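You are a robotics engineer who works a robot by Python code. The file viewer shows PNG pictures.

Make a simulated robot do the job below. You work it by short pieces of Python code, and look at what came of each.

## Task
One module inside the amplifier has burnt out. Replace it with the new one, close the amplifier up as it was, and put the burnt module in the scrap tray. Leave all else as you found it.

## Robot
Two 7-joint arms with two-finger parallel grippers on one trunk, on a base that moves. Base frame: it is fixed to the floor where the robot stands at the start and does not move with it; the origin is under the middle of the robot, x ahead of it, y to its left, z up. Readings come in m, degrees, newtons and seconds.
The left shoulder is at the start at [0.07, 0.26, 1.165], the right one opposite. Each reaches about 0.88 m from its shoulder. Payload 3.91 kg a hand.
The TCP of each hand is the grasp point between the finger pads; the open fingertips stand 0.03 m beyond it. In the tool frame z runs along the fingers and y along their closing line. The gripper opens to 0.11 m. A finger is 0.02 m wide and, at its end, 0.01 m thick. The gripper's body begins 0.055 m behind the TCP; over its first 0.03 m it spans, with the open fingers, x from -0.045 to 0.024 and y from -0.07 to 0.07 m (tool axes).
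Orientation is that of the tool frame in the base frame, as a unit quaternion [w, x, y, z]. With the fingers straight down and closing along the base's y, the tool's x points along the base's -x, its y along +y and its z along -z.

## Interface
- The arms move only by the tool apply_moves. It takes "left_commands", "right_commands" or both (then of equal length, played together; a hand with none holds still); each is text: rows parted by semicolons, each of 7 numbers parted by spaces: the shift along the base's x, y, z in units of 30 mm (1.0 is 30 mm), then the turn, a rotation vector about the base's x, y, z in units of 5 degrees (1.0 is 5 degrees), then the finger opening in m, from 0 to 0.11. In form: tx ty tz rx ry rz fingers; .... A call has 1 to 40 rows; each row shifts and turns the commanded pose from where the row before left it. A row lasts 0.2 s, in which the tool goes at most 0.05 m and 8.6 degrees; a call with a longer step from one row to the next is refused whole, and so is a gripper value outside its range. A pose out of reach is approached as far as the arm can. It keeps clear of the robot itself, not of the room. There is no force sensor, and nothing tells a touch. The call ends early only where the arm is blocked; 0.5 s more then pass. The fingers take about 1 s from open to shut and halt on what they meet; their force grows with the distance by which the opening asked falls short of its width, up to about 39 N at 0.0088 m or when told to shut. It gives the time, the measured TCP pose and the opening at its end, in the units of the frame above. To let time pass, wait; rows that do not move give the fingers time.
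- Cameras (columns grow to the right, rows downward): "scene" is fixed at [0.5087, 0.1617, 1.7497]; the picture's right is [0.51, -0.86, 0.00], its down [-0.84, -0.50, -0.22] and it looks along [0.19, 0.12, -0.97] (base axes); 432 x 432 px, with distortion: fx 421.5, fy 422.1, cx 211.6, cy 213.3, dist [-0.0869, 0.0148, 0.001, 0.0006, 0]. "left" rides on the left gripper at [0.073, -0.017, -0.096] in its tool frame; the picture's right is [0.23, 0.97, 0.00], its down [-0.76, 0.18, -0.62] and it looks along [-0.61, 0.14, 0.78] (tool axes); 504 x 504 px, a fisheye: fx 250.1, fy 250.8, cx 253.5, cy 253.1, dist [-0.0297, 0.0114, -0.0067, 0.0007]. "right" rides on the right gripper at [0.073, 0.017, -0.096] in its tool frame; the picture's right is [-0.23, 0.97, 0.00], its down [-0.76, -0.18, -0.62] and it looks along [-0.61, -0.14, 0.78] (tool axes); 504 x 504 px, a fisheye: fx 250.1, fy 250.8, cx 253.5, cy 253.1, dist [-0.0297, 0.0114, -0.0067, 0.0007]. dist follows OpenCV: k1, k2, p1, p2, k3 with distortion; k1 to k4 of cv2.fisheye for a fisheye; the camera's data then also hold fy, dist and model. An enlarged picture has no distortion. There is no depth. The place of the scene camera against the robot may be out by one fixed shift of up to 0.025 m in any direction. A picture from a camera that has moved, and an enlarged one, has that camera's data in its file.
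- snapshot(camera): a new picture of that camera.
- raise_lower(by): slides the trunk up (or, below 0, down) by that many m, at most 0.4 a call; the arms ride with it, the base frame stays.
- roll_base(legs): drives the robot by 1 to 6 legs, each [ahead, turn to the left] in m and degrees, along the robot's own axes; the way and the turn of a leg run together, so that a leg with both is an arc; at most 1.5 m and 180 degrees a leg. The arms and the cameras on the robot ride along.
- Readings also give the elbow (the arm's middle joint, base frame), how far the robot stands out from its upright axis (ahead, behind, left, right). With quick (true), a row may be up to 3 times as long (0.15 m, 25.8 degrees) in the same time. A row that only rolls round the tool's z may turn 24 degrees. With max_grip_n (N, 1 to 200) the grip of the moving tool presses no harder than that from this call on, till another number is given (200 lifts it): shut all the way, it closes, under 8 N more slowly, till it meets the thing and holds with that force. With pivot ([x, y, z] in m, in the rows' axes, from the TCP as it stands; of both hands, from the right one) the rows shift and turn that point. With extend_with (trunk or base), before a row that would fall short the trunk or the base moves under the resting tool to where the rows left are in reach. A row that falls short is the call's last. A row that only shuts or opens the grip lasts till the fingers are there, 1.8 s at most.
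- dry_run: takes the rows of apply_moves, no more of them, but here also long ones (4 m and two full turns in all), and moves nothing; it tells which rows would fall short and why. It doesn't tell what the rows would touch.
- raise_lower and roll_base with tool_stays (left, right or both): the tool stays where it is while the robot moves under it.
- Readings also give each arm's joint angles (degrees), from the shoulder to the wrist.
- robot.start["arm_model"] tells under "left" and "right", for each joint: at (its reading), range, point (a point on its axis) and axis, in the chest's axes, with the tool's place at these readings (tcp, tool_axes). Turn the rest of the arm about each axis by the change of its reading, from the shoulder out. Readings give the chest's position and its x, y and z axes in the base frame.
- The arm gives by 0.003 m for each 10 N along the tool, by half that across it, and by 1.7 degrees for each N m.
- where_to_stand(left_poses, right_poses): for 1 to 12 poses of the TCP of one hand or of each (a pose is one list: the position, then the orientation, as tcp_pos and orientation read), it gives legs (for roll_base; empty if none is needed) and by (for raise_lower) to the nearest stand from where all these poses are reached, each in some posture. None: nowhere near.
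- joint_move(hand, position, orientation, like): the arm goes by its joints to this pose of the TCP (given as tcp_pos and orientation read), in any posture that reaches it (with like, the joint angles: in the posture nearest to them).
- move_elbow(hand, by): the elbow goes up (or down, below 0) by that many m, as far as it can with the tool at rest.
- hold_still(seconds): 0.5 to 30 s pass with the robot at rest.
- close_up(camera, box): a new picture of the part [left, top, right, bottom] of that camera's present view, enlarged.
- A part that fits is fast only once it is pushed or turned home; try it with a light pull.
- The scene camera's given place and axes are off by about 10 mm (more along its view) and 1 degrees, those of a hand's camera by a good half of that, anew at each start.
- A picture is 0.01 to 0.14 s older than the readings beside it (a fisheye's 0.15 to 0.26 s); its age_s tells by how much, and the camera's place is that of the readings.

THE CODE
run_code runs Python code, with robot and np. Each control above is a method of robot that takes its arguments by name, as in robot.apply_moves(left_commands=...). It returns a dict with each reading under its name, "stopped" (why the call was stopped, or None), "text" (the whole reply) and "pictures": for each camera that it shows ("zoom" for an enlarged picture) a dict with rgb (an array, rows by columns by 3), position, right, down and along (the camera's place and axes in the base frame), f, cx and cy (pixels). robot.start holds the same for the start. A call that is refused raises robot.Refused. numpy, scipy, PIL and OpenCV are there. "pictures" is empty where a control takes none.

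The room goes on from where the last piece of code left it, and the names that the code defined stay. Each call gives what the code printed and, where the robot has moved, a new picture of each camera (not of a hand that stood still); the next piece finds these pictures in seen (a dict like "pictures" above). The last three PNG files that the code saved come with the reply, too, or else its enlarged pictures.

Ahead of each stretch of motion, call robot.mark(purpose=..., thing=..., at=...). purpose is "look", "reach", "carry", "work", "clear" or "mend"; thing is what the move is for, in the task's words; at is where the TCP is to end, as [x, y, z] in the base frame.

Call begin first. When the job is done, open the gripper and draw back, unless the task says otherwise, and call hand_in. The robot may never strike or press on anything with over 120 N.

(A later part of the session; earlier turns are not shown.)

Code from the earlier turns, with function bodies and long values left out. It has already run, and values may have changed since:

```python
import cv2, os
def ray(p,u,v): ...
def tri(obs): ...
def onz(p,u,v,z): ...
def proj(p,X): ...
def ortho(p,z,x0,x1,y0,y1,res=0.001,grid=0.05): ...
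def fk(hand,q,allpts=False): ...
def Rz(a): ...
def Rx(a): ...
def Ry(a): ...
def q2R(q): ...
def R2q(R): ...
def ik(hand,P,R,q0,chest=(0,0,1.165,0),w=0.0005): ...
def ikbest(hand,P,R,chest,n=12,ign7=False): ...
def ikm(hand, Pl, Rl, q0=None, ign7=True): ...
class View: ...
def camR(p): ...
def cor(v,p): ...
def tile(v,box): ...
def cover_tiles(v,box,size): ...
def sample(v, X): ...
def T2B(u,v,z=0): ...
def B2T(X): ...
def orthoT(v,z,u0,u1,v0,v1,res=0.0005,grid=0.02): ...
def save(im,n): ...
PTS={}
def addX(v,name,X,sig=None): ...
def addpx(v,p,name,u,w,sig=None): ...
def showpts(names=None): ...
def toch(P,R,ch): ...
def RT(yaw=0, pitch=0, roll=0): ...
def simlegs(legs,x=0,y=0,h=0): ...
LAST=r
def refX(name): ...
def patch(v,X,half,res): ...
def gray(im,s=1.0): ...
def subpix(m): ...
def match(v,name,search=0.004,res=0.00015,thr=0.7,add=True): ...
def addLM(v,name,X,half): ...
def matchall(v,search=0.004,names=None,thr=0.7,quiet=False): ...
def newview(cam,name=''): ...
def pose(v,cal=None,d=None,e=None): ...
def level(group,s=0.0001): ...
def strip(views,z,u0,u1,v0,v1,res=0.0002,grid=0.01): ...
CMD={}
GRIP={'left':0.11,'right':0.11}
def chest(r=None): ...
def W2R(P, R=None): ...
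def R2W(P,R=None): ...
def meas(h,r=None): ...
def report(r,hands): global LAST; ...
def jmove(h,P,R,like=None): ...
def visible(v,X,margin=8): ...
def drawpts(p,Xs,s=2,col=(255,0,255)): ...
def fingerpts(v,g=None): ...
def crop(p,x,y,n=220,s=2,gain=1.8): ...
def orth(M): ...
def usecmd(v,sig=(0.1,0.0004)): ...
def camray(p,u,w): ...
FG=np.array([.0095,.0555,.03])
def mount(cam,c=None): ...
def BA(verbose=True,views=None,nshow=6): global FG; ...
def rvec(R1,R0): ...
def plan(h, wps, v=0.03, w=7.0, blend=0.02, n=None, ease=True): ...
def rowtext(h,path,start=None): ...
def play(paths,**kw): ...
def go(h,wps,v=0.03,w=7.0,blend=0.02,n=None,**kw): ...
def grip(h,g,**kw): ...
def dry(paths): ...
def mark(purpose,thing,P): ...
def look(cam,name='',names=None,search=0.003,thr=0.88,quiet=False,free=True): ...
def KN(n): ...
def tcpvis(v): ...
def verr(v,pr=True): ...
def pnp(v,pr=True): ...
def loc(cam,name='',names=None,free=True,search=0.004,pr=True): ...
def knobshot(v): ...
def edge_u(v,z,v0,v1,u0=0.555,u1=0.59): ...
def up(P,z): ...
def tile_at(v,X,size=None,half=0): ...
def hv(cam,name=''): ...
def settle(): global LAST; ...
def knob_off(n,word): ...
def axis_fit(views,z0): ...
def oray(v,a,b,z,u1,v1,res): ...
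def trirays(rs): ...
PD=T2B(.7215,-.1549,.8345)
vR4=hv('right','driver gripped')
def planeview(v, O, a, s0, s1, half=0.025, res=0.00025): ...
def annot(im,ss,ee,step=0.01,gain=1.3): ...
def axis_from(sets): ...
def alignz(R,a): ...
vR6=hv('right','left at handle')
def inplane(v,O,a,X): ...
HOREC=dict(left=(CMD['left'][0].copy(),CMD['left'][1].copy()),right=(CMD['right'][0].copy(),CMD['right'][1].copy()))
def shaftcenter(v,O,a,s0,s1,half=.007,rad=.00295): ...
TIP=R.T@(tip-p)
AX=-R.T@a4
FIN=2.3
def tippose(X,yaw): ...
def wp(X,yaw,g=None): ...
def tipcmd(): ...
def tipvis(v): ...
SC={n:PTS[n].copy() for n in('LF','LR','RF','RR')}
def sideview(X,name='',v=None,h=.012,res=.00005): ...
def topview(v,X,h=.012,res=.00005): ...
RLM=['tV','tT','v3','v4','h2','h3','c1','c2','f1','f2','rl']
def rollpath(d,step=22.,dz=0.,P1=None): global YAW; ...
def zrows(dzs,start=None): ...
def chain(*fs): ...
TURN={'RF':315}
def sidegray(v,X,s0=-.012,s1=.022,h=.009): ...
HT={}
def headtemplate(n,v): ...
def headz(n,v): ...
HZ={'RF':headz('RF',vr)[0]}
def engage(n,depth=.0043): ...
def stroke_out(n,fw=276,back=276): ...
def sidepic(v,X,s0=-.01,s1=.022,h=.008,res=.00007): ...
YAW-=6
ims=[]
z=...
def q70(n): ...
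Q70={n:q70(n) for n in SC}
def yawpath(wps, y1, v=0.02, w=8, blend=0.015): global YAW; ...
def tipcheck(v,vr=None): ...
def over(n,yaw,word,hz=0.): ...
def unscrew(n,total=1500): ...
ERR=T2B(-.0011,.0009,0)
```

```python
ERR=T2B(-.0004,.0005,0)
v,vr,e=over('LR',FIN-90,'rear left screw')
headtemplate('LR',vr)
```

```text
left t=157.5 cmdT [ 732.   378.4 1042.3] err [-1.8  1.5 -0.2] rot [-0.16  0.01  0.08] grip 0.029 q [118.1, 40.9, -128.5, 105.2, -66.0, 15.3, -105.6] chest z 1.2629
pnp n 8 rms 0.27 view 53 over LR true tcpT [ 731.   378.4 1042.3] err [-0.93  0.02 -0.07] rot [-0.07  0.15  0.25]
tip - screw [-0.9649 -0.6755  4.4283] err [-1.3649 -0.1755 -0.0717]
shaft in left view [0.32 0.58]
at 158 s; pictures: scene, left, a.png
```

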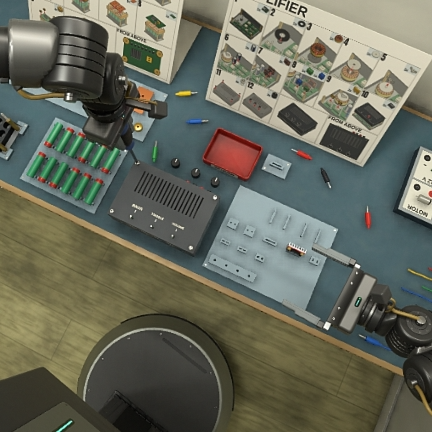

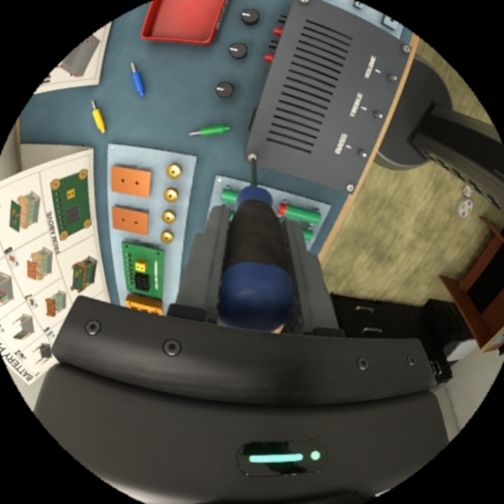

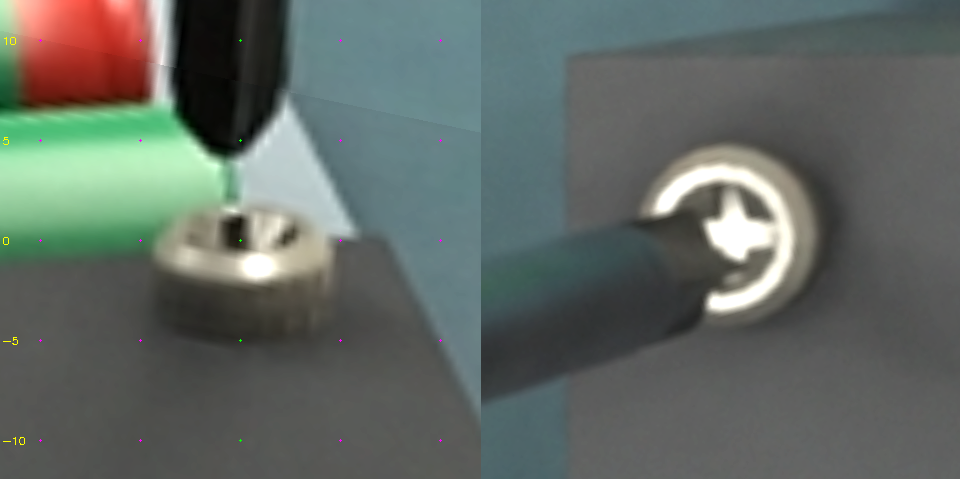

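```python
def headtemplate(n,v,top=-.0006):
    g,ss,ee=sidegray(v,SC[n]);k=(ss<top)&(ss>-.0042);c=np.abs(ee)<.0045;HT[n]=(g[k][:,c],ss[k][0])
headtemplate('LR',vr)
ERR=T2B(-.0008,.0004,0)
vr=unscrew('LR')
```

```text
left t=164.8 cmdT [ 732.4  378.5 1042.3] err [-0.8  0.4 -1. ] rot [ 0.03 -0.25 -0.05] grip 0.029 q [117.4, 41.0, -127.8, 104.8, -66.6, 14.8, -125.8] chest z 1.2656
LR turned 250 head 0.53 expected 0.56 side -0.02 sc 1.00
left t=171.8 cmdT [ 732.1  378.4 1042.9] err [-0.9  3.  -1.4] rot [0.   0.   0.19] grip 0.029 q [116.6, 41.7, -125.4, 104.8, -68.6, 14.6, -126.0] chest z 1.2628
LR turned 520 head 1.10 expected 1.16 side 0.00 sc 1.00
left t=178.9 cmdT [ 732.1  378.4 1043.5] err [-0.5 -0.2 -0.9] rot [-0.03  0.25  0.36] grip 0.029 q [117.3, 41.1, -127.1, 104.7, -67.2, 15.2, -125.6] chest z 1.265
LR turned 790 head 1.76 expected 1.76 side 0.02 sc 0.99
left t=185.9 cmdT [ 732.1  378.4 1044.1] err [-3.   0.4 -0.2] rot [ 0.06 -0.1   0.11] grip 0.029 q [118.8, 40.5, -129.5, 105.2, -65.3, 15.5, -125.2] chest z 1.2646
LR turned 1060 head 2.31 expected 2.36 side 0.02 sc 0.99
left t=193.0 cmdT [ 732.1  378.4 1044.7] err [-0.3 -0.3 -1.4] rot [-0.03 -0.16  0.36] grip 0.029 q [117.0, 41.3, -126.2, 104.8, -68.0, 14.7, -125.6] chest z 1.2629
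LR turned 1330 head 2.97 expected 2.96 side 0.04 sc 0.99
left t=196.2 cmdT [ 732.1  378.4 1045.3] err [-0.1 -0.7 -1.1] rot [ 0.22 -0.14  0.21] grip 0.029 q [113.2, 42.9, -118.9, 103.8, -73.8, 13.0, 48.5] chest z 1.2628
LR turned 1500 head 3.63 expected 3.20 side 0.03 sc 0.98
at 196 s; pictures: scene, left, a.png
```

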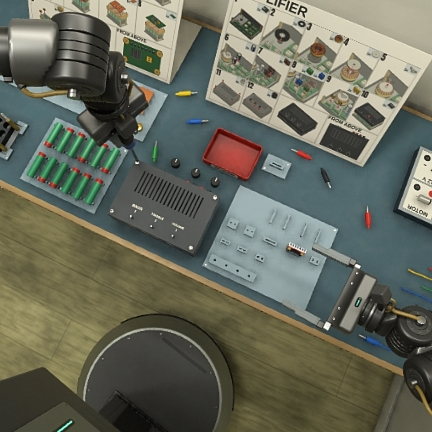

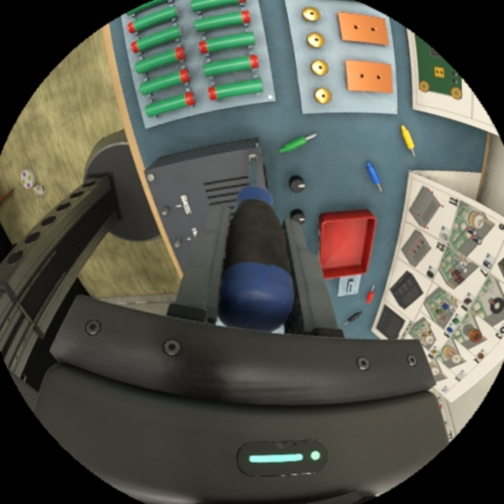

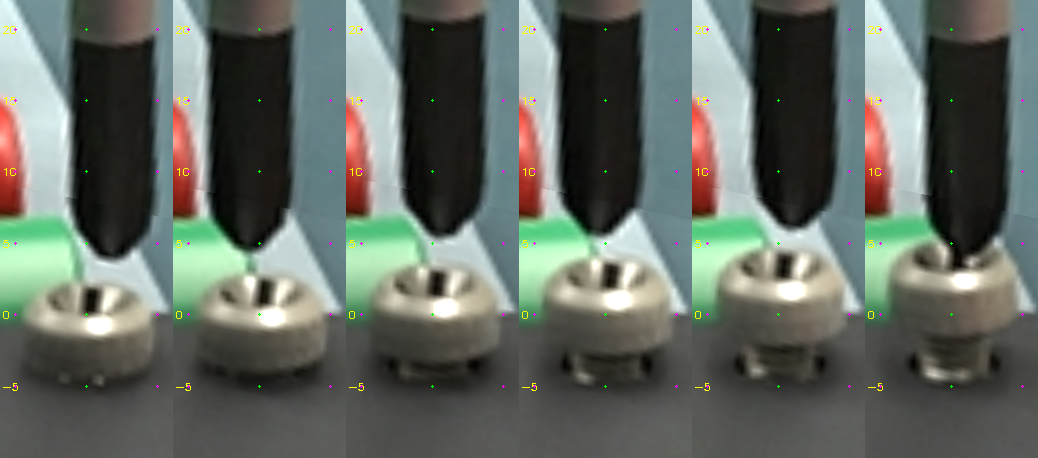

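```python
settle()
vr=loc('right','side',names=RLM,pr=False)
ims=[]
for n in ('LR','RR','RF'):
    tile_at(vr,SC[n]+[0,0,.005]);print(n,headz(n,vr));ims.append(sidepic(vr,SC[n],res=.00005))
save(np.hstack(ims),'a.png')
```

```text
LR (np.float64(0.003237118390202385), np.float32(-2.4715804e-05), 0.9826743602752686)
RR (np.float64(0.003140880084037647), np.float32(0.00037012596), 0.9116449356079102)
RF (np.float64(0.003210900640487537), np.float32(4.896698e-05), 0.903080403804779)
at 197 s; pictures: scene, a.png
```

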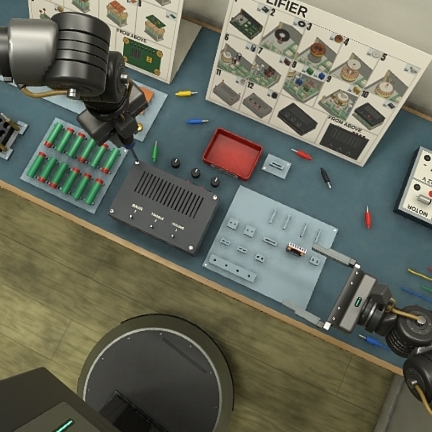

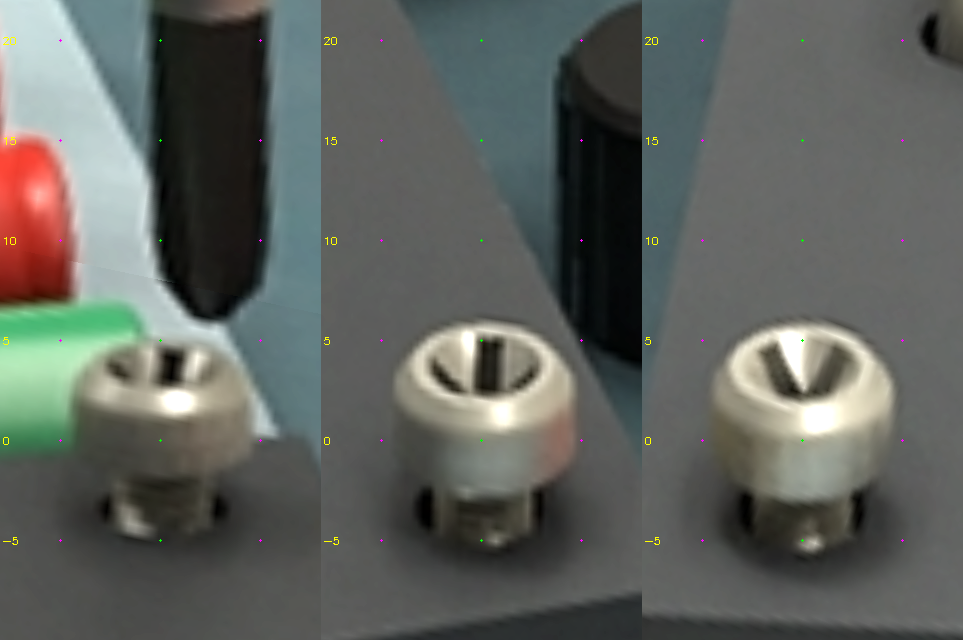

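```python
def remeasure(v,vr,show=True):
    p,R=tcpvis(v);O=p+R@TIP;a=-R@AX
    tile_at(v,O+a*.02);tile_at(v,O+a*.06)
    for s in (.02,.08): tile_at(vr,O+a*s)
    A,B=planeview(v,O,a,-.008,.1,.008,.00012),planeview(vr,O,a,-.008,.1,.008,.00012)
    sl=[shaftcenter(v,O,a,s,s+.012) for s in (.02,.035,.05,.065)];sr=[shaftcenter(vr,O,a,s,s+.012) for s in (.002,.02,.04,.06,.08)]
    print((np.array(sl)[:,1:]*1e3).round(2).tolist(),(np.array(sr)[:,1:]*1e3).round(2).tolist())
    for w in (v,vr):
        t=pose(w)[1];e=np.cross(O-t,a);print(w.cam,'e in tool',R.T@e/np.linalg.norm(e))
    if show: save(np.hstack([annot(*A[:3],step=.005),annot(*B[:3],step=.005)]),'a.png')
v=loc('left','after LR');print(YAW,B2T(tipvis(v)-SC['LR'])*1e3);remeasure(v,vr)
```

```text
pnp n 2 rms 0.34 view 62 after LR true tcpT [ 733.   378.7 1044.9] err [ 0.87  0.22 -0.39] rot [ 0.14 -0.27  0.21]
68.30000000000001 [ 2.6352 -1.1527  7.0625]
[[0.37, 5.95], [0.48, 5.95], [0.62, 6.05], [0.75, 6.1]] [[-0.37, 5.85], [-0.4, 6.3], [-0.6, 6.0], [-0.7, 6.1], [-0.8, 6.2]]
left e in tool [-0.2571 -0.9664 -0.0063]
right e in tool [0.1995 0.9799 0.0062]
at 197 s; pictures: a.png
```

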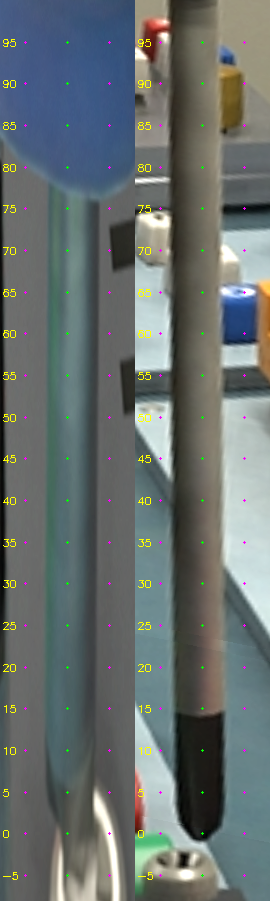

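```python
TIP=TIP+[0,-.0002,0];AX=np.array([-.001,.002,1.]);AX/=np.linalg.norm(AX)
ERR=T2B(-.0007,.0004,0)
v,vr,e=over('LF',FIN-90,'front left screw')
headtemplate('LF',vr)
```

```text
left t=201.5 cmdT [ 610.4  377.7 1042.4] err [-0.7  0.3 -3.3] rot [ 0.08  0.08 -0.08] grip 0.029 q [119.3, 48.1, -122.3, 133.8, -70.0, 7.4, -84.7] chest z 1.2635
pnp n 5 rms 0.29 view 63 over LF true tcpT [ 609.7  377.6 1041.7] err [-0.66 -0.13 -0.69] rot [-0.    0.19  0.19]
tip - screw [-0.5268 -0.5421  3.8067] err [-1.2268 -0.1421 -0.6933]
shaft in left view [-0.12 -0.05]
at 202 s; pictures: scene, left, a.png
```

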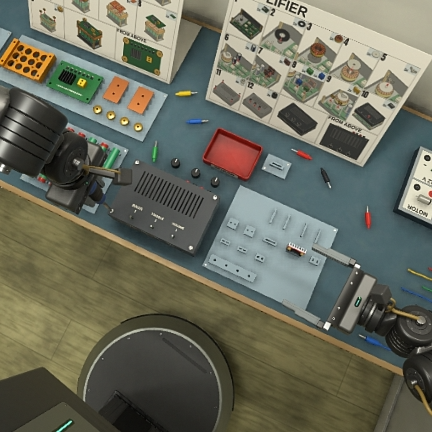

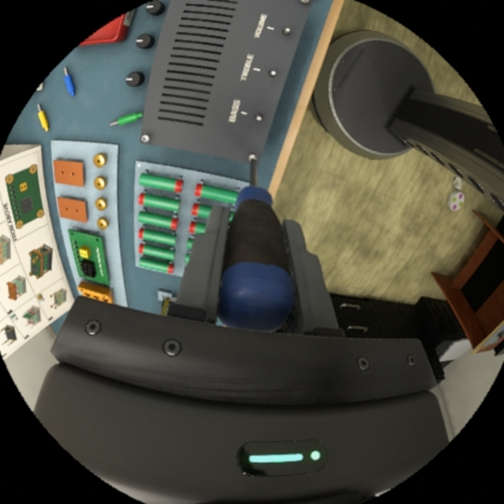

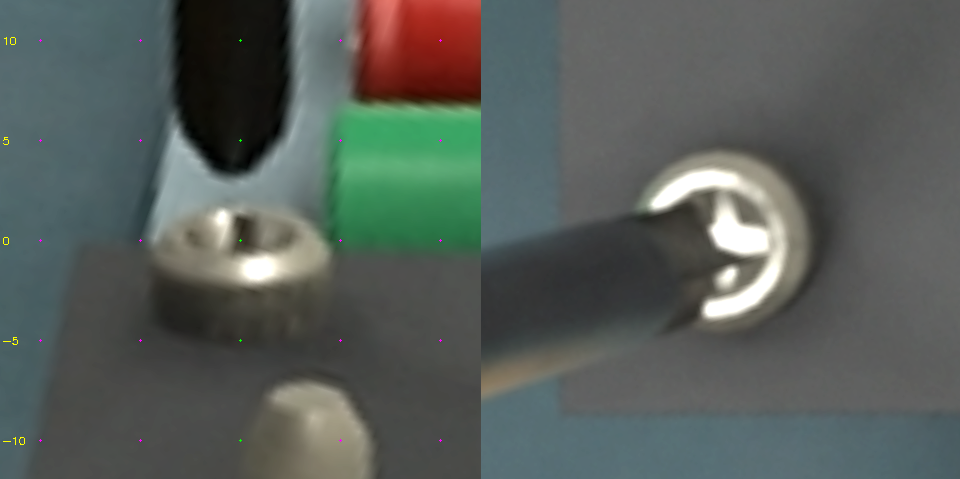

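```python
ERR=T2B(-.0007,.0001,0)
vr=unscrew('LF')
```

```text
left t=208.7 cmdT [ 610.4  378.  1042.4] err [-0.2 -0.5 -0.4] rot [0.   0.   0.37] grip 0.029 q [119.0, 48.2, -121.9, 133.8, -70.3, 7.1, -125.2] chest z 1.2635
LF turned 229 head 0.48 expected 0.51 side -0.01 sc 1.00
left t=215.7 cmdT [ 610.   378.1 1042.9] err [-0.2  1.  -2.2] rot [-0.06 -0.15  0.27] grip 0.029 q [119.0, 48.5, -121.8, 134.1, -70.3, 7.0, -125.2] chest z 1.264
LF turned 499 head 1.12 expected 1.11 side -0.02 sc 0.99
left t=222.7 cmdT [ 610.   378.1 1043.5] err [ 0.2 -0.2 -0.7] rot [-0.06 -0.15  0.27] grip 0.029 q [119.2, 48.6, -121.6, 134.0, -70.5, 7.3, -125.2] chest z 1.2655
LF turned 769 head 1.67 expected 1.71 side -0.00 sc 1.00
left t=229.9 cmdT [ 610.   378.1 1044.1] err [-0.3 -0.7 -0.4] rot [ 0.04 -0.11  0.27] grip 0.029 q [118.7, 48.4, -120.8, 134.0, -71.0, 7.4, -124.9] chest z 1.2655
LF turned 1039 head 2.33 expected 2.31 side 0.00 sc 0.99
left t=237.0 cmdT [ 610.   378.1 1044.7] err [-0.4 -0.2 -0.7] rot [-0.11 -0.04  0.27] grip 0.029 q [118.9, 48.4, -121.1, 134.0, -70.9, 7.5, -125.1] chest z 1.2657
LF turned 1309 head 2.95 expected 2.91 side -0.04 sc 0.99
left t=240.4 cmdT [ 610.   378.1 1045.3] err [-1.3  0.2 -0.4] rot [0.1  0.06 0.46] grip 0.029 q [119.8, 48.2, -122.0, 134.1, -70.4, 7.8, 71.8] chest z 1.2645
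LF turned 1500 head 3.09 expected 3.20 side 0.25 sc 0.99
at 240 s; pictures: scene, left, a.png
```

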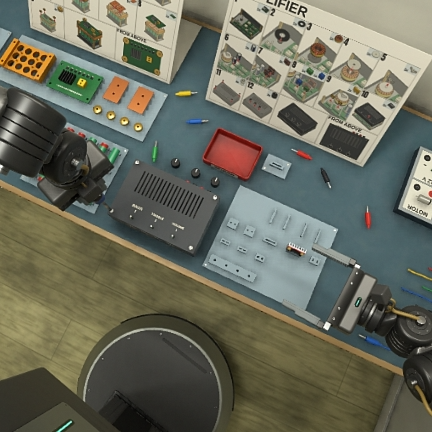

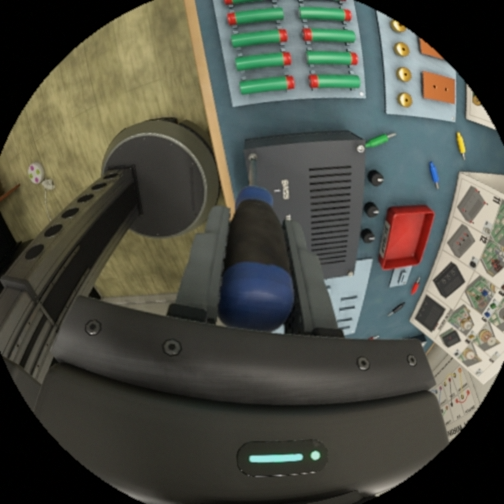

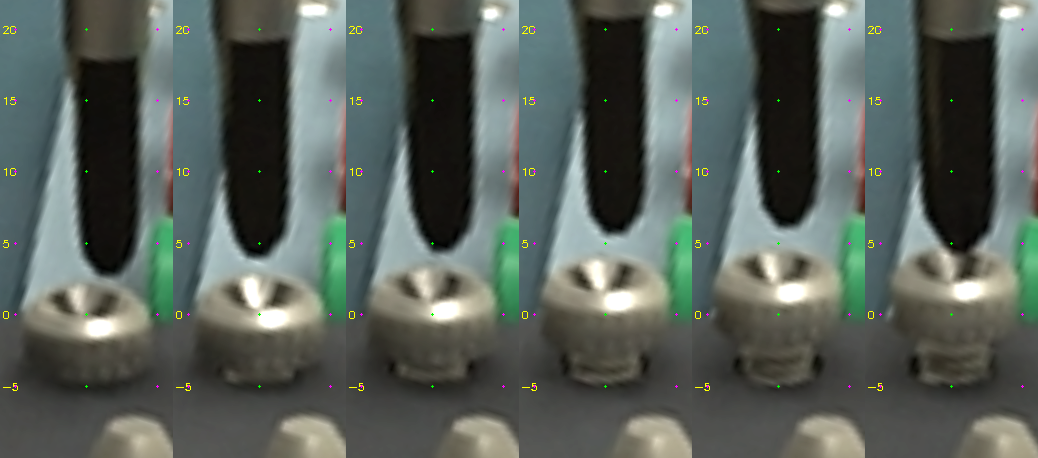

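```python
def hold(h,n): return [(CMD[h][0],CMD[h][1],GRIP[h])]*n
def to_handover():
    PL_,RL_=HOREC['left'];P0=CMD['left'][0]
    pl=plan('left',[(P0+[0,0,.025],None,None),(up(PL_+T2B(0,.03,0),1.07),RL_,None),(PL_,RL_,None)],v=0.03,blend=.02)
    PR_,RR_=HOREC['right']
    pr=plan('right',[(PR_-RR_[:,2]*.05,RR_,.07),(PR_,RR_,.056)],v=0.025)
    pr=hold('right',len(pl)+3-len(pr))+pr
    mark('carry','screwdriver',PL_);play({'left':pl,'right':pr});settle()
    v=hv('right','take back');save(np.hstack([vR6.full['rgb'][40:300,150:350],v.full['rgb'][40:300,150:350]]).repeat(2,0).repeat(2,1),'a.png');return v
v=to_handover()
```

```text
left t=244.8 cmdT [ 650.9   94.7 1017.3] err [-1.2  0.1 -1.7] rot [0.04 0.13 0.32] grip 0.029 q [109.3, 5.1, -116.4, 100.0, -60.8, 15.1, 23.4] chest z 1.2649
right t=244.8 cmdT [648.5  72.8 971.6] err [1.4 0.  0.7] rot [0.05 0.21 0.35] grip 0.0562 q [72.0, 26.4, -115.1, 88.9, 17.0, 31.9, -111.8] chest z 1.2649
at 245 s; pictures: scene, right, left, a.png
```

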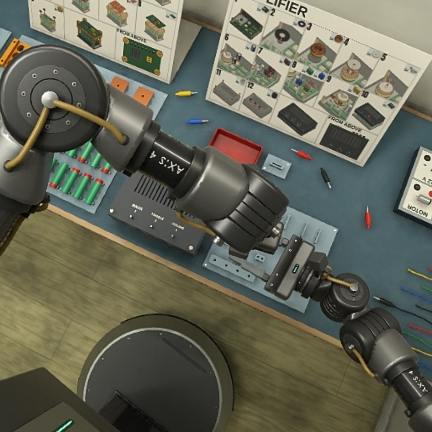

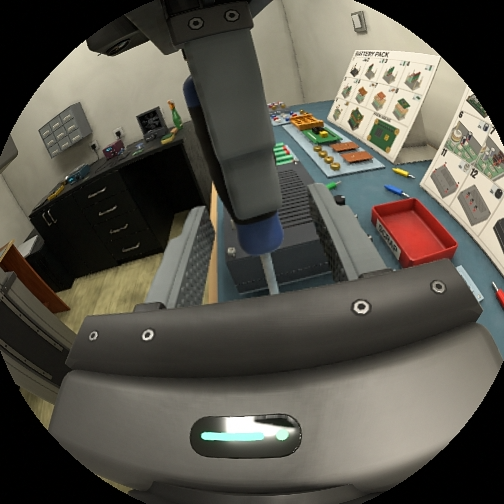

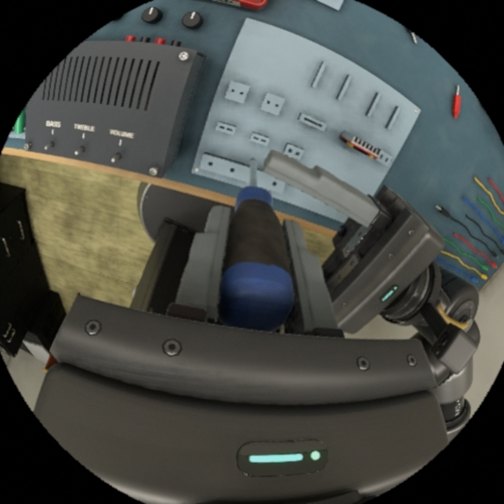

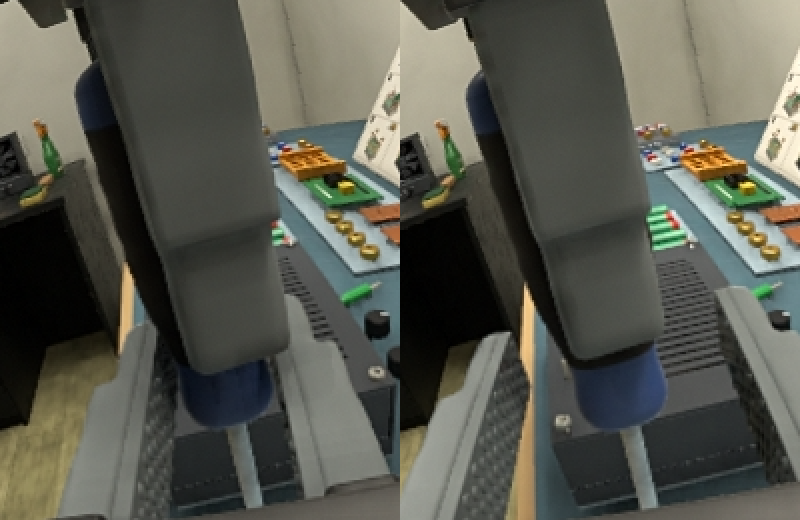

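```python
def driver_down(left_wps):
    grip('right',0.0)
    PL_,RL_=CMD['left'];mark('clear','screwdriver',PL_-RL_[:,2]*.075)
    grip('left',0.05)
    go('left',[(PL_-RL_[:,2]*.075,None,None)],v=0.035)
    pr=plan('right',[(T2B(.69,-.05,.97),RT(40,50),None),(PD+[0,0,.05],RT(0,8),None),(PD+[0,0,.012],RT(),None),(PD+[0,0,.0008],RT(),None)],v=0.03,w=7.5)
    pl=plan('left',left_wps,v=0.025,blend=.03,n=len(pr))
    mark('carry','screwdriver',PD);play({'left':pl,'right':pr});settle()
    v=hv('right','laid');save(np.hstack([vR4.full['rgb'][40:300,60:350],v.full['rgb'][40:300,60:350]]).repeat(2,0).repeat(2,1),'b.png')
ZTOP=PTS['tB'][2];FZ=FG[2];print(ZTOP,FZ)
def screwgrasp(n): return up(SC[n],ZTOP+.0026+FZ)
P=screwgrasp('RF')
driver_down([(T2B(.63,.16,1.07),RT(),.03),(P+[0,0,.05],RT(),.022),(P+[0,0,.012],RT(),.022)])
v=loc('left','pre RF')
save(topview(v,SC['RF']+[0,0,.0037]),'a.png')
```

```text
0.8667651818900813 0.028461138293781958
right t=246.1 cmdT [648.5  72.8 971.6] err [-0.6 -1.9  0.6] rot [0.05 0.2  0.13] grip 0.0266 q [72.0, 26.5, -115.1, 89.1, 16.9, 31.9, -111.8] chest z 1.2649
left t=246.9 cmdT [ 650.9   94.7 1017.3] err [-1.   1.4  0.9] rot [ 0.04  0.01 -0.03] grip 0.0505 q [109.4, 5.1, -116.4, 100.3, -60.8, 14.9, 23.1] chest z 1.2649
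left t=248.4 cmdT [ 651.6   96.8 1092.3] err [-1.3  0.9 -1. ] rot [ 0.04  0.01 -0.03] grip 0.0505 q [116.7, 6.8, -112.0, 100.7, -64.9, 22.8, 22.5] chest z 1.2641
left t=252.9 cmdT [610.4 187.1 909.8] err [-1.3  1.  -2.2] rot [ 0.02  0.34 -0.05] grip 0.0222 q [97.9, 14.1, -123.6, 113.6, -57.8, -4.7, 17.2] chest z 1.2657
right t=252.9 cmdT [ 721.5 -154.9  835.3] err [ 1.7 -0.5  0.4] rot [-0.01 -0.11  0.18] grip 0.0265 q [86.0, 10.1, -125.5, 61.5, -55.5, 12.6, -45.1] chest z 1.2657
pnp n 15 rms 0.35 view 73 pre RF true tcpT [609.4 187.9 908.4] err [-0.99  0.81 -1.45] rot [-0.01  0.25  0.06]
at 253 s; pictures: scene, right, left, b.png, a.png
```

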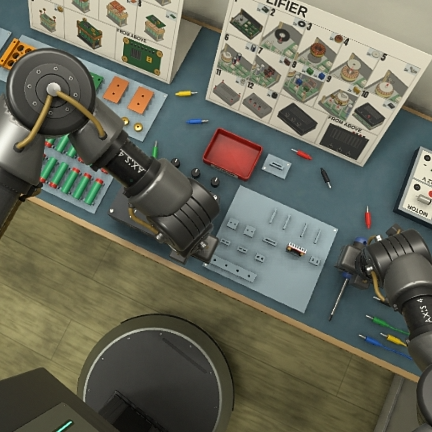

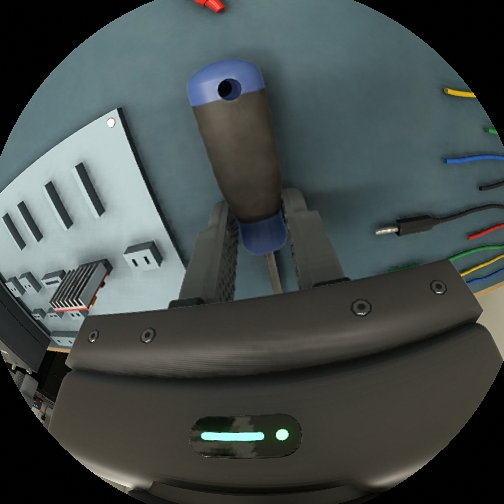

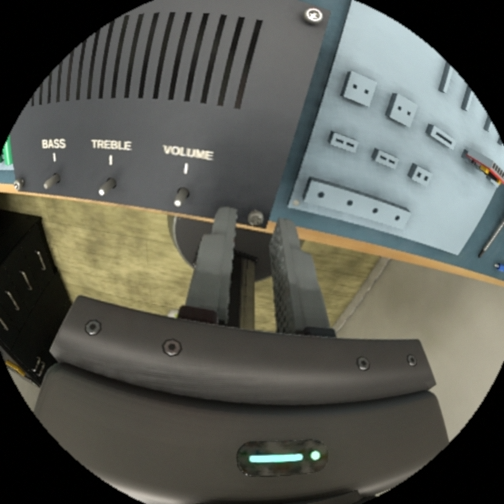

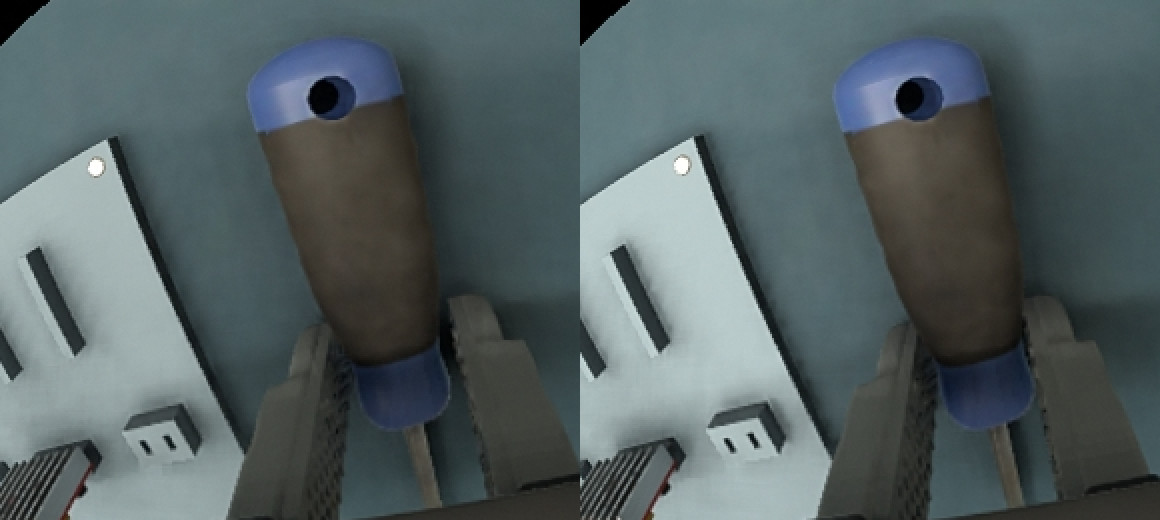

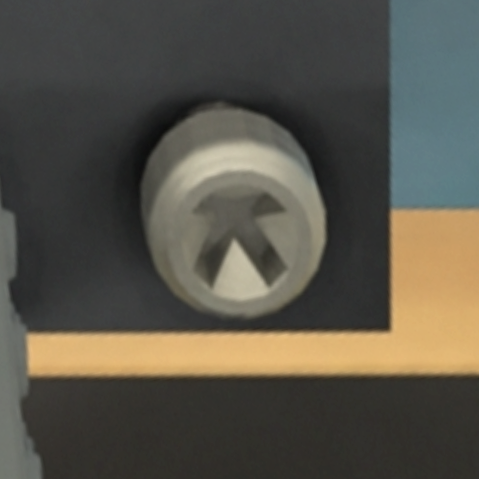

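```python
mark('clear','screwdriver',PD+[0,0,.13])
grip('right',0.052)
P=screwgrasp('RF')+T2B(-.0002,.0001,0)-v.err*.6
pr=plan('right',[(PD+[0,0,.13],None,None)],v=0.03)
pl=plan('left',[(P,None,.018)],n=3)
mark('reach','front right screw',P)
play({'left':pl,'right':pr})
v=loc('left','at RF')
grip('left',0.0,max_grip_n=15)
v=loc('left','grip RF',free=False)
def tipshot(v,size=84,z=.027,s=1):
    p,R=tcpvis(v);im=tile_at(v,p+R@np.array([0,0,z]),size=size)['rgb'];return np.clip(im*1.3,0,255).astype(np.uint8)
ia=tipshot(v)
mark('carry','front right screw',P+[0,0,.016])
go('left',[(P+[0,0,.016],None,None)],n=3);settle()
v=loc('left','lift RF');ib=tipshot(v);save(np.hstack([ia,ib]),'a.png')
vr=loc('right','hover');p,R=tcpvis(v);X=p+R@np.array([0,0,.028]);tile_at(vr,X);save(sidepic(vr,X,-.02,.015,.02,.00005),'b.png')
```

```text
right t=254.1 cmdT [ 721.5 -154.9  835.3] err [ 1.9 -0.6  0.4] rot [-0.01 -0.11  0.18] grip 0.0513 q [85.9, 10.0, -125.5, 61.3, -55.5, 12.7, -45.1] chest z 1.2657
left t=256.2 cmdT [610.8 186.7 898.7] err [-1.8 -1.4 -1.8] rot [ 0.33 -0.25  0.07] grip 0.0184 q [97.3, 13.3, -124.2, 112.9, -57.4, -5.5, 17.3] chest z 1.2603
right t=256.2 cmdT [ 721.5 -154.9  964.5] err [0.4 0.6 2.5] rot [-0.01 -0.11  0.18] grip 0.0513 q [101.1, 14.1, -122.2, 74.8, -63.8, 17.7, -39.9] chest z 1.2603
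pnp n 15 rms 0.33 view 74 at RF true tcpT [610.  185.8 898.1] err [-0.77 -0.91 -0.61] rot [ 0.2  -0.13  0.08]
left t=257.3 cmdT [610.8 186.7 898.7] err [-1.5 -1.1 -1.7] rot [ 0.34 -0.13 -0.05] grip 0.0077 q [97.4, 13.3, -124.2, 112.9, -57.5, -5.4, 17.4] chest z 1.2603
pnp n 15 rms 0.29 view 75 grip RF true tcpT [610.3 186.5 897.8] err [-0.47 -0.23 -0.9 ] rot [ 0.31 -0.13  0.09]
left t=258.2 cmdT [610.8 186.7 914.7] err [-1.3 -0.8 -1.2] rot [ 0.33 -0.25 -0.05] grip 0.0076 q [99.2, 13.7, -123.2, 114.4, -58.4, -4.0, 18.4] chest z 1.2603
pnp n 15 rms 0.33 view 76 lift RF true tcpT [609.8 185.8 914.3] err [-0.99 -0.93 -0.35] rot [ 0.26 -0.11  0.08]
drop (77, 'v4') 25.5
drop (77, 'v3') 22.1
pnp n 13 rms 0.66 view 77 hover true tcpT [ 721.2 -154.2  966. ] err [-0.27  0.72  1.49] rot [ 0.23 -0.13  0.14]
at 259 s; pictures: scene, right, left, a.png, b.png
```

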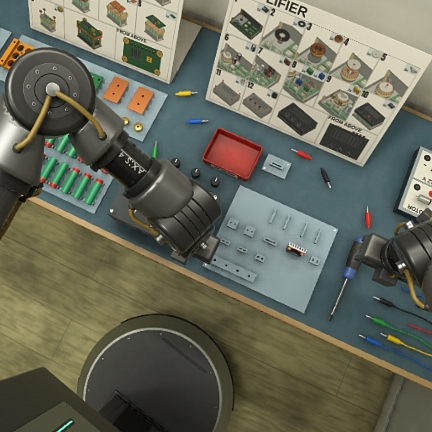

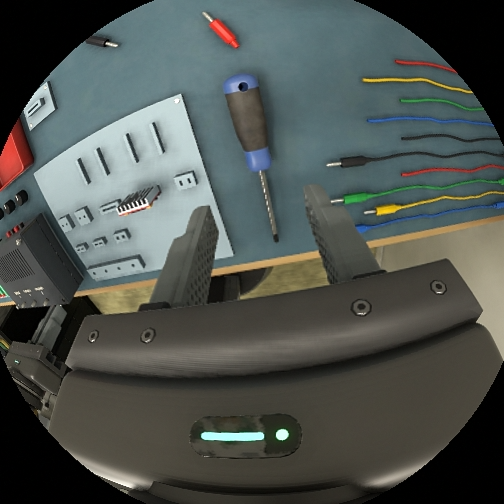

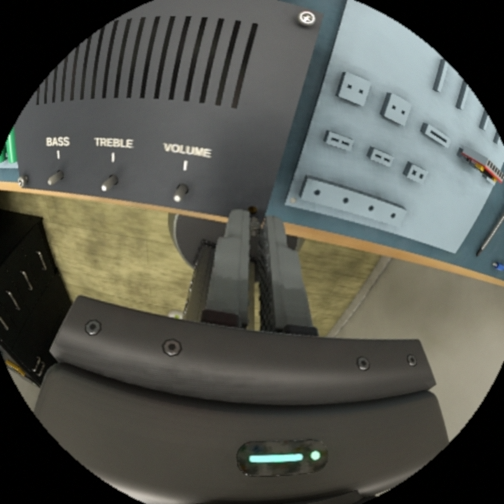

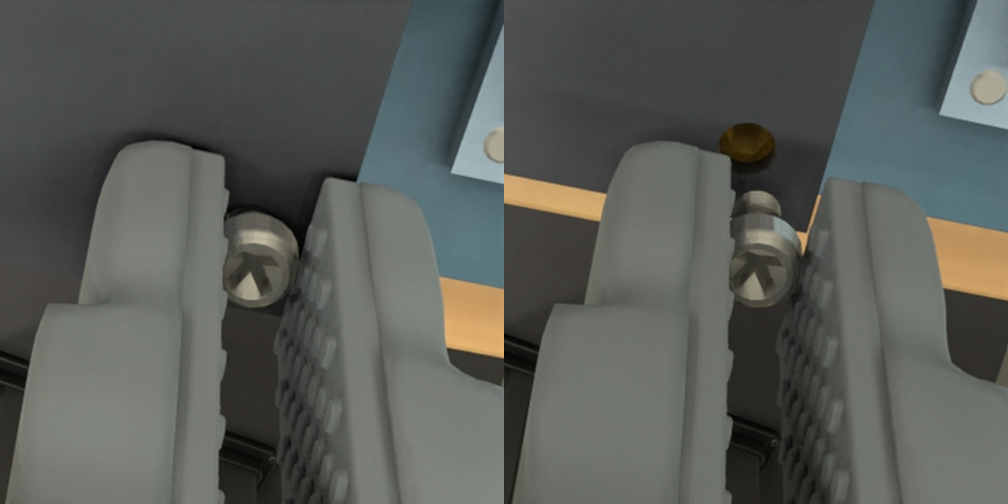

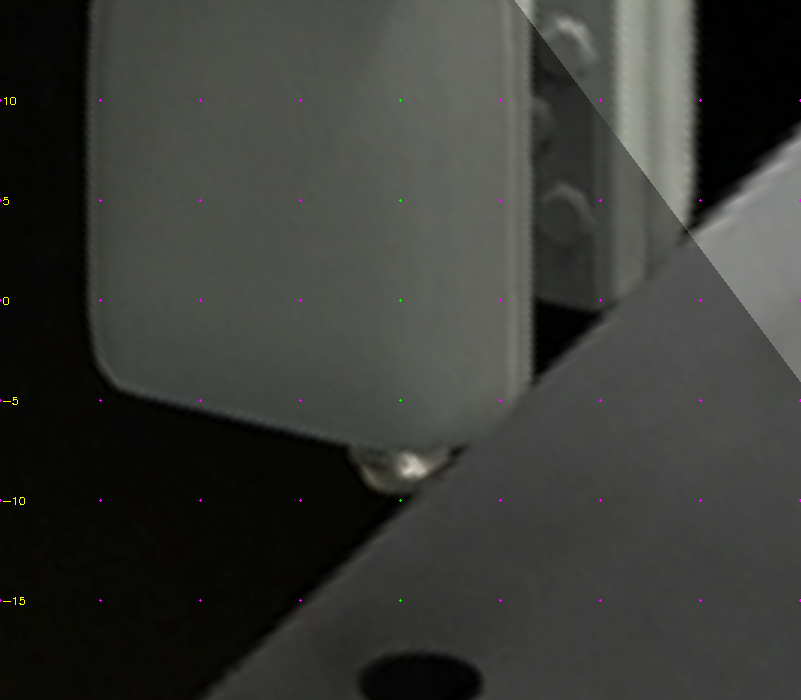

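```python
def circ(C,R,r,n=40):
    t=np.linspace(0,2*np.pi,n,endpoint=False);return C+r*(np.outer(np.cos(t),R[:,0])+np.outer(np.sin(t),R[:,1]))
def overlay(v,p,curves,box=None,s=4,gain=1.4):
    q=cor(v,p);im=p['rgb'];x0,y0,n=box or (0,0,504)
    im=cv2.resize(np.clip(im[y0:y0+n,x0:x0+n]*float(gain),0,255).astype(np.uint8),None,fx=s,fy=s,interpolation=cv2.INTER_CUBIC)
    for X,col in curves:
        for u,w in proj(q,X): cv2.circle(im,(int(round((u-x0+.5)*s-.5)),int(round((w-y0+.5)*s-.5))),1,col,-1)
    return im
def screwmodel(p,R,x,y,z,tx=0,ty=0):
    C=lambda d:p+R@np.array([x+tx*d,y+ty*d,z+d])
    return [(circ(C(0),R,.003),(255,0,255)),(circ(C(.0013),R,.0045),(0,255,0)),(circ(C(.004),R,.0045),(0,255,255)),(circ(C(.011),R,.0025),(255,255,0)),(circ(C(.0125),R,.0014,20),(255,0,0))]
p,R=tcpvis(v);t_=tile_at(v,p+R@np.array([0,0,.027]),size=84)
save(overlay(v,t_,screwmodel(p,R,-.0001,0,.024),(170,160,180),5),'a.png')
showpts(['h1','h2','h3','h4'])
```

```text
h1 [614.6 132.  817.7]
h2 [615.  104.1 817.7]
h3 [615.   76.1 817.7]
h4 [615.2  48.2 817.7]
at 259 s; pictures: a.png
```

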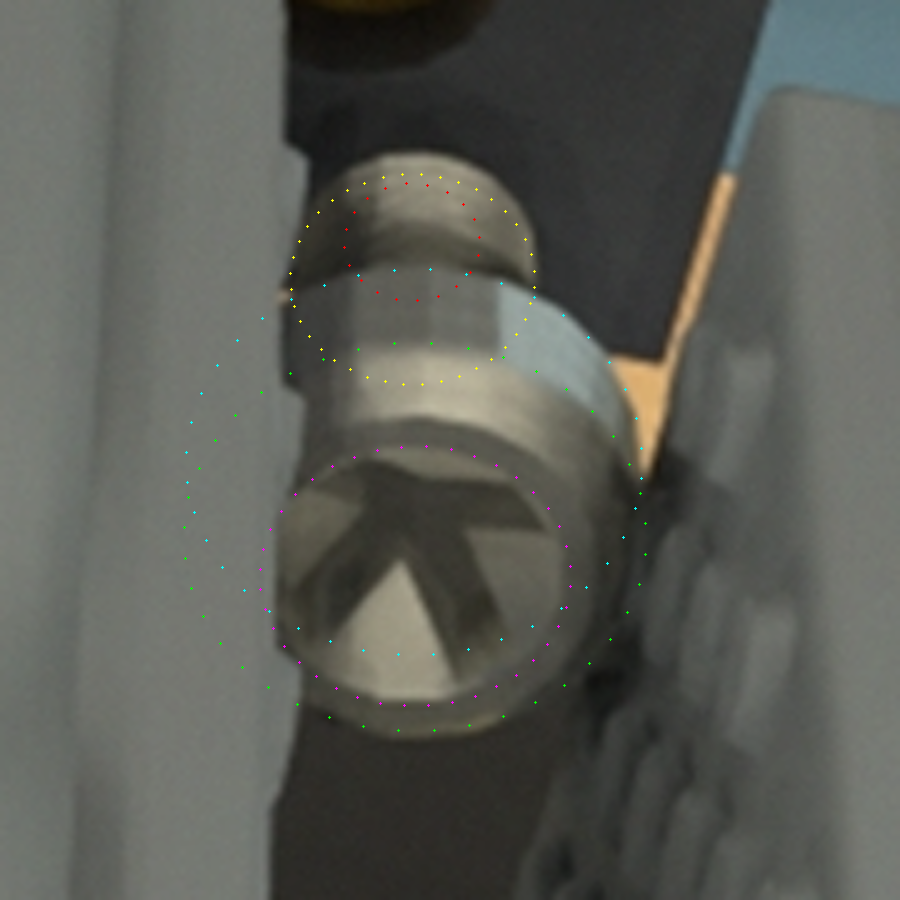

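```python
SOFF=np.array([0.0001,0,.0368])   # screw tip in tool frame
def over_hole(X,off,word,lift=.915,gap=.003):
    P=np.array(X)+[0,0,gap]-RT()@off+EB
    mark('carry',word,P-[0,0,.01])
    P0=CMD['left'][0];w=[(up(P0,lift),None,None)] if P0[2]<lift-.002 else []
    go('left',w+[(up(P,max(lift-.005,P[2]+.004)),RT(),None),(P,None,None)],v=0.025,blend=.015);settle()
    v=loc('left','over hole');p,R=tcpvis(v);d=p+R@off-X;print('tip - hole',B2T(d)*1e3);return v,d
EB=T2B(.0006,0,.0006)   # usual error of the arm, taken out beforehand
v,d=over_hole(PTS['h1'],SOFF,'front right screw')
save(tipshot(v,z=.033),'a.png')
```

```text
left t=260.6 cmdT [615.1 132.  858.1] err [-0.3 -1.2 -2.7] rot [-0.01 -0.11 -0.05] grip 0.0076 q [91.3, 5.0, -124.6, 100.6, -55.9, -4.9, 15.3] chest z 1.2651
pnp n 10 rms 0.46 view 78 over hole true tcpT [614.  130.8 856.9] err [-1.08 -1.2  -1.18] rot [-0.01 -0.19  0.06]
tip - hole [-0.3568 -1.2011  2.4229]
at 261 s; pictures: scene, left, a.png
```

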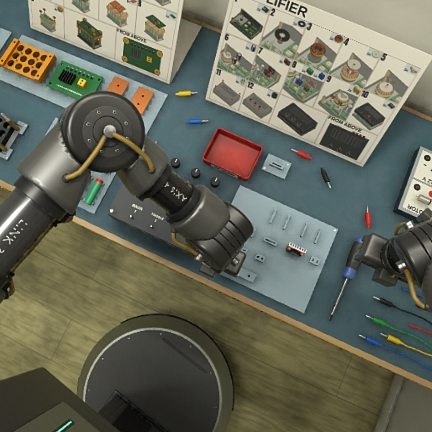

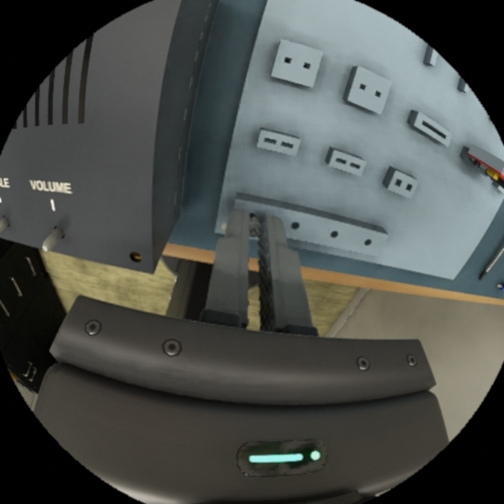

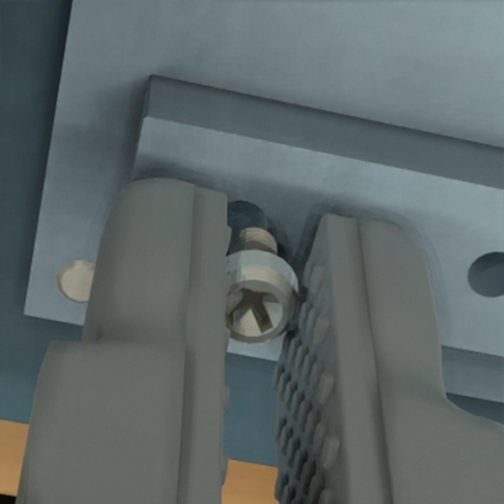

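```python
def insert(d,depth,n=4):
    P0=CMD['left'][0];P1=P0-np.r_[d[:2],0];z1=P0[2]-d[2]-depth
    zs=[P0[2]-.0005]+list(np.linspace(P0[2]-.0005,z1,n)[1:])
    play({'left':[(up(P1,z),CMD['left'][1],GRIP['left']) for z in zs]});settle()
insert(d,.0068)
v=loc('left','in h1',free=False);p,R=tcpvis(v);print(B2T(p+R@SOFF-PTS['h1'])*1e3)
save(tipshot(v),'a.png')
```

```text
left t=262.3 cmdT [615.5 133.2 848.9] err [-2.  -0.5 -1.4] rot [-0.01 -0.11 -0.05] grip 0.0076 q [90.3, 5.1, -125.0, 99.9, -55.4, -5.6, 14.6] chest z 1.2651
pnp n 10 rms 0.29 view 79 in h1 true tcpT [614.2 132.6 848.5] err [-1.23 -0.63 -0.39] rot [-0.02 -0.25  0.05]
[-0.1112  0.556  -6.0156]
at 263 s; pictures: scene, left, a.png
```

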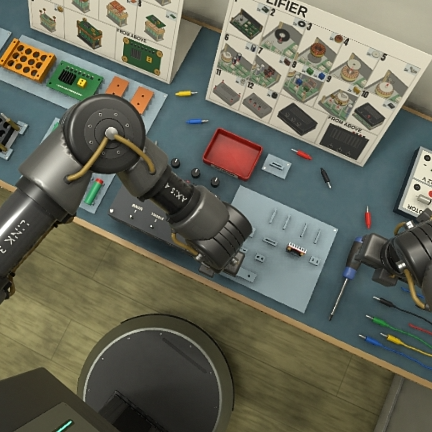

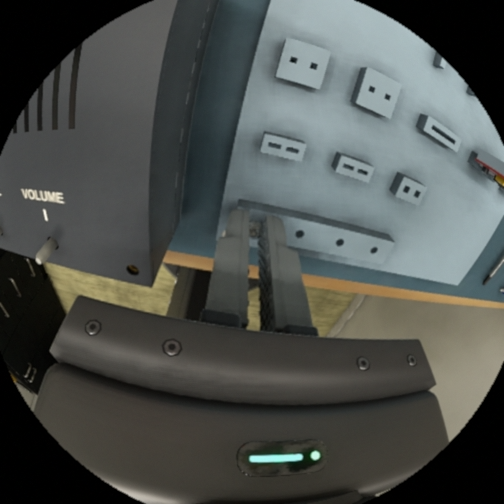

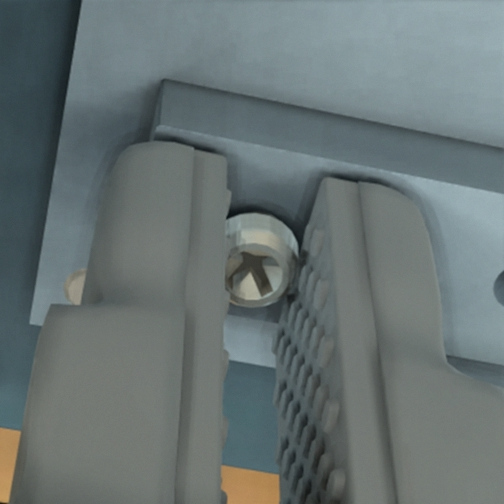

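```python
WORD={'RR':'rear right screw','LR':'rear left screw','LF':'front left screw','RF':'front right screw'}
def take_screw(n,prev):
    mark('clear',WORD[prev],up(CMD['left'][0],.915))
    grip('left',0.019)
    P=screwgrasp(n)+EB;mark('reach',WORD[n],P)
    go('left',[(up(CMD['left'][0],.925),None,None),(up(P,.93),RT(),None),(P+[0,0,.009],None,None)],v=0.03,blend=.02);settle()
    v=loc('left','pre '+n);i0=topview(v,SC[n]+[0,0,.0037],.0126)
    e=v.err.copy();e[2]*=.6
    go('left',[(screwgrasp(n)-e,None,None)],n=2)
    grip('left',0.0)
    v=loc('left','grip '+n,free=False);ia=tipshot(v)
    p,R=tcpvis(v);off=R.T@(SC[n]+[0,0,-.0091]-p);off[1]=0;print('tip in tool',off*1e3)
    return v,off,np.hstack([cv2.resize(i0,(504,504)),ia])
v,off,im=take_screw('RR','RF');save(im,'a.png')
v,d=over_hole(PTS['h2'],off,WORD['RR']);save(tipshot(v,size=130,z=.033),'b.png')
```

```text
left t=263.3 cmdT [615.5 133.2 848.9] err [-1.9 -0.6 -1.4] rot [-0.01 -0.11 -0.05] grip 0.0188 q [90.3, 5.1, -125.0, 99.9, -55.4, -5.6, 14.6] chest z 1.2651
left t=265.7 cmdT [732.9 187.6 907.4] err [-0.5 -1.  -1.3] rot [ 0.01  0.11 -0.16] grip 0.0188 q [98.3, 12.8, -127.4, 87.5, -54.8, 9.5, -3.5] chest z 1.2643
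pnp n 10 rms 0.22 view 80 pre RR true tcpT [732.  186.8 906.3] err [-0.89 -0.85 -1.12] rot [-0.02 -0.07  0.06]
left t=267.0 cmdT [733.2 188.5 898.5] err [ 0.2 -0.  -2.4] rot [ 0.01  0.11 -0.16] grip 0.0188 q [97.2, 12.7, -127.7, 86.6, -54.3, 9.0, -4.1] chest z 1.2643
left t=268.2 cmdT [733.2 188.5 898.5] err [-0.  -0.5 -2. ] rot [ 0.01  0.23 -0.16] grip 0.0078 q [97.2, 12.7, -127.7, 86.5, -54.3, 9.2, -4.2] chest z 1.2643
pnp n 12 rms 0.27 view 81 grip RR true tcpT [733.  187.8 896.8] err [-0.18 -0.63 -1.74] rot [-0.05  0.01  0.08]
tip in tool [-0.7016  0.     35.7385]
left t=270.9 cmdT [616.3 104.1 857. ] err [-2.3 -1.  -0.8] rot [ 0.01  0.23 -0.16] grip 0.0078 q [90.5, 1.3, -123.4, 96.0, -56.7, -2.8, 15.3] chest z 1.2659
pnp n 9 rms 0.59 view 82 over hole true tcpT [613.8 102.6 856.8] err [-2.49 -1.51 -0.28] rot [-0.07  0.08  0.07]
tip - hole [-1.9427 -1.5534  3.3204]
at 271 s; pictures: scene, left, a.png, b.png
```

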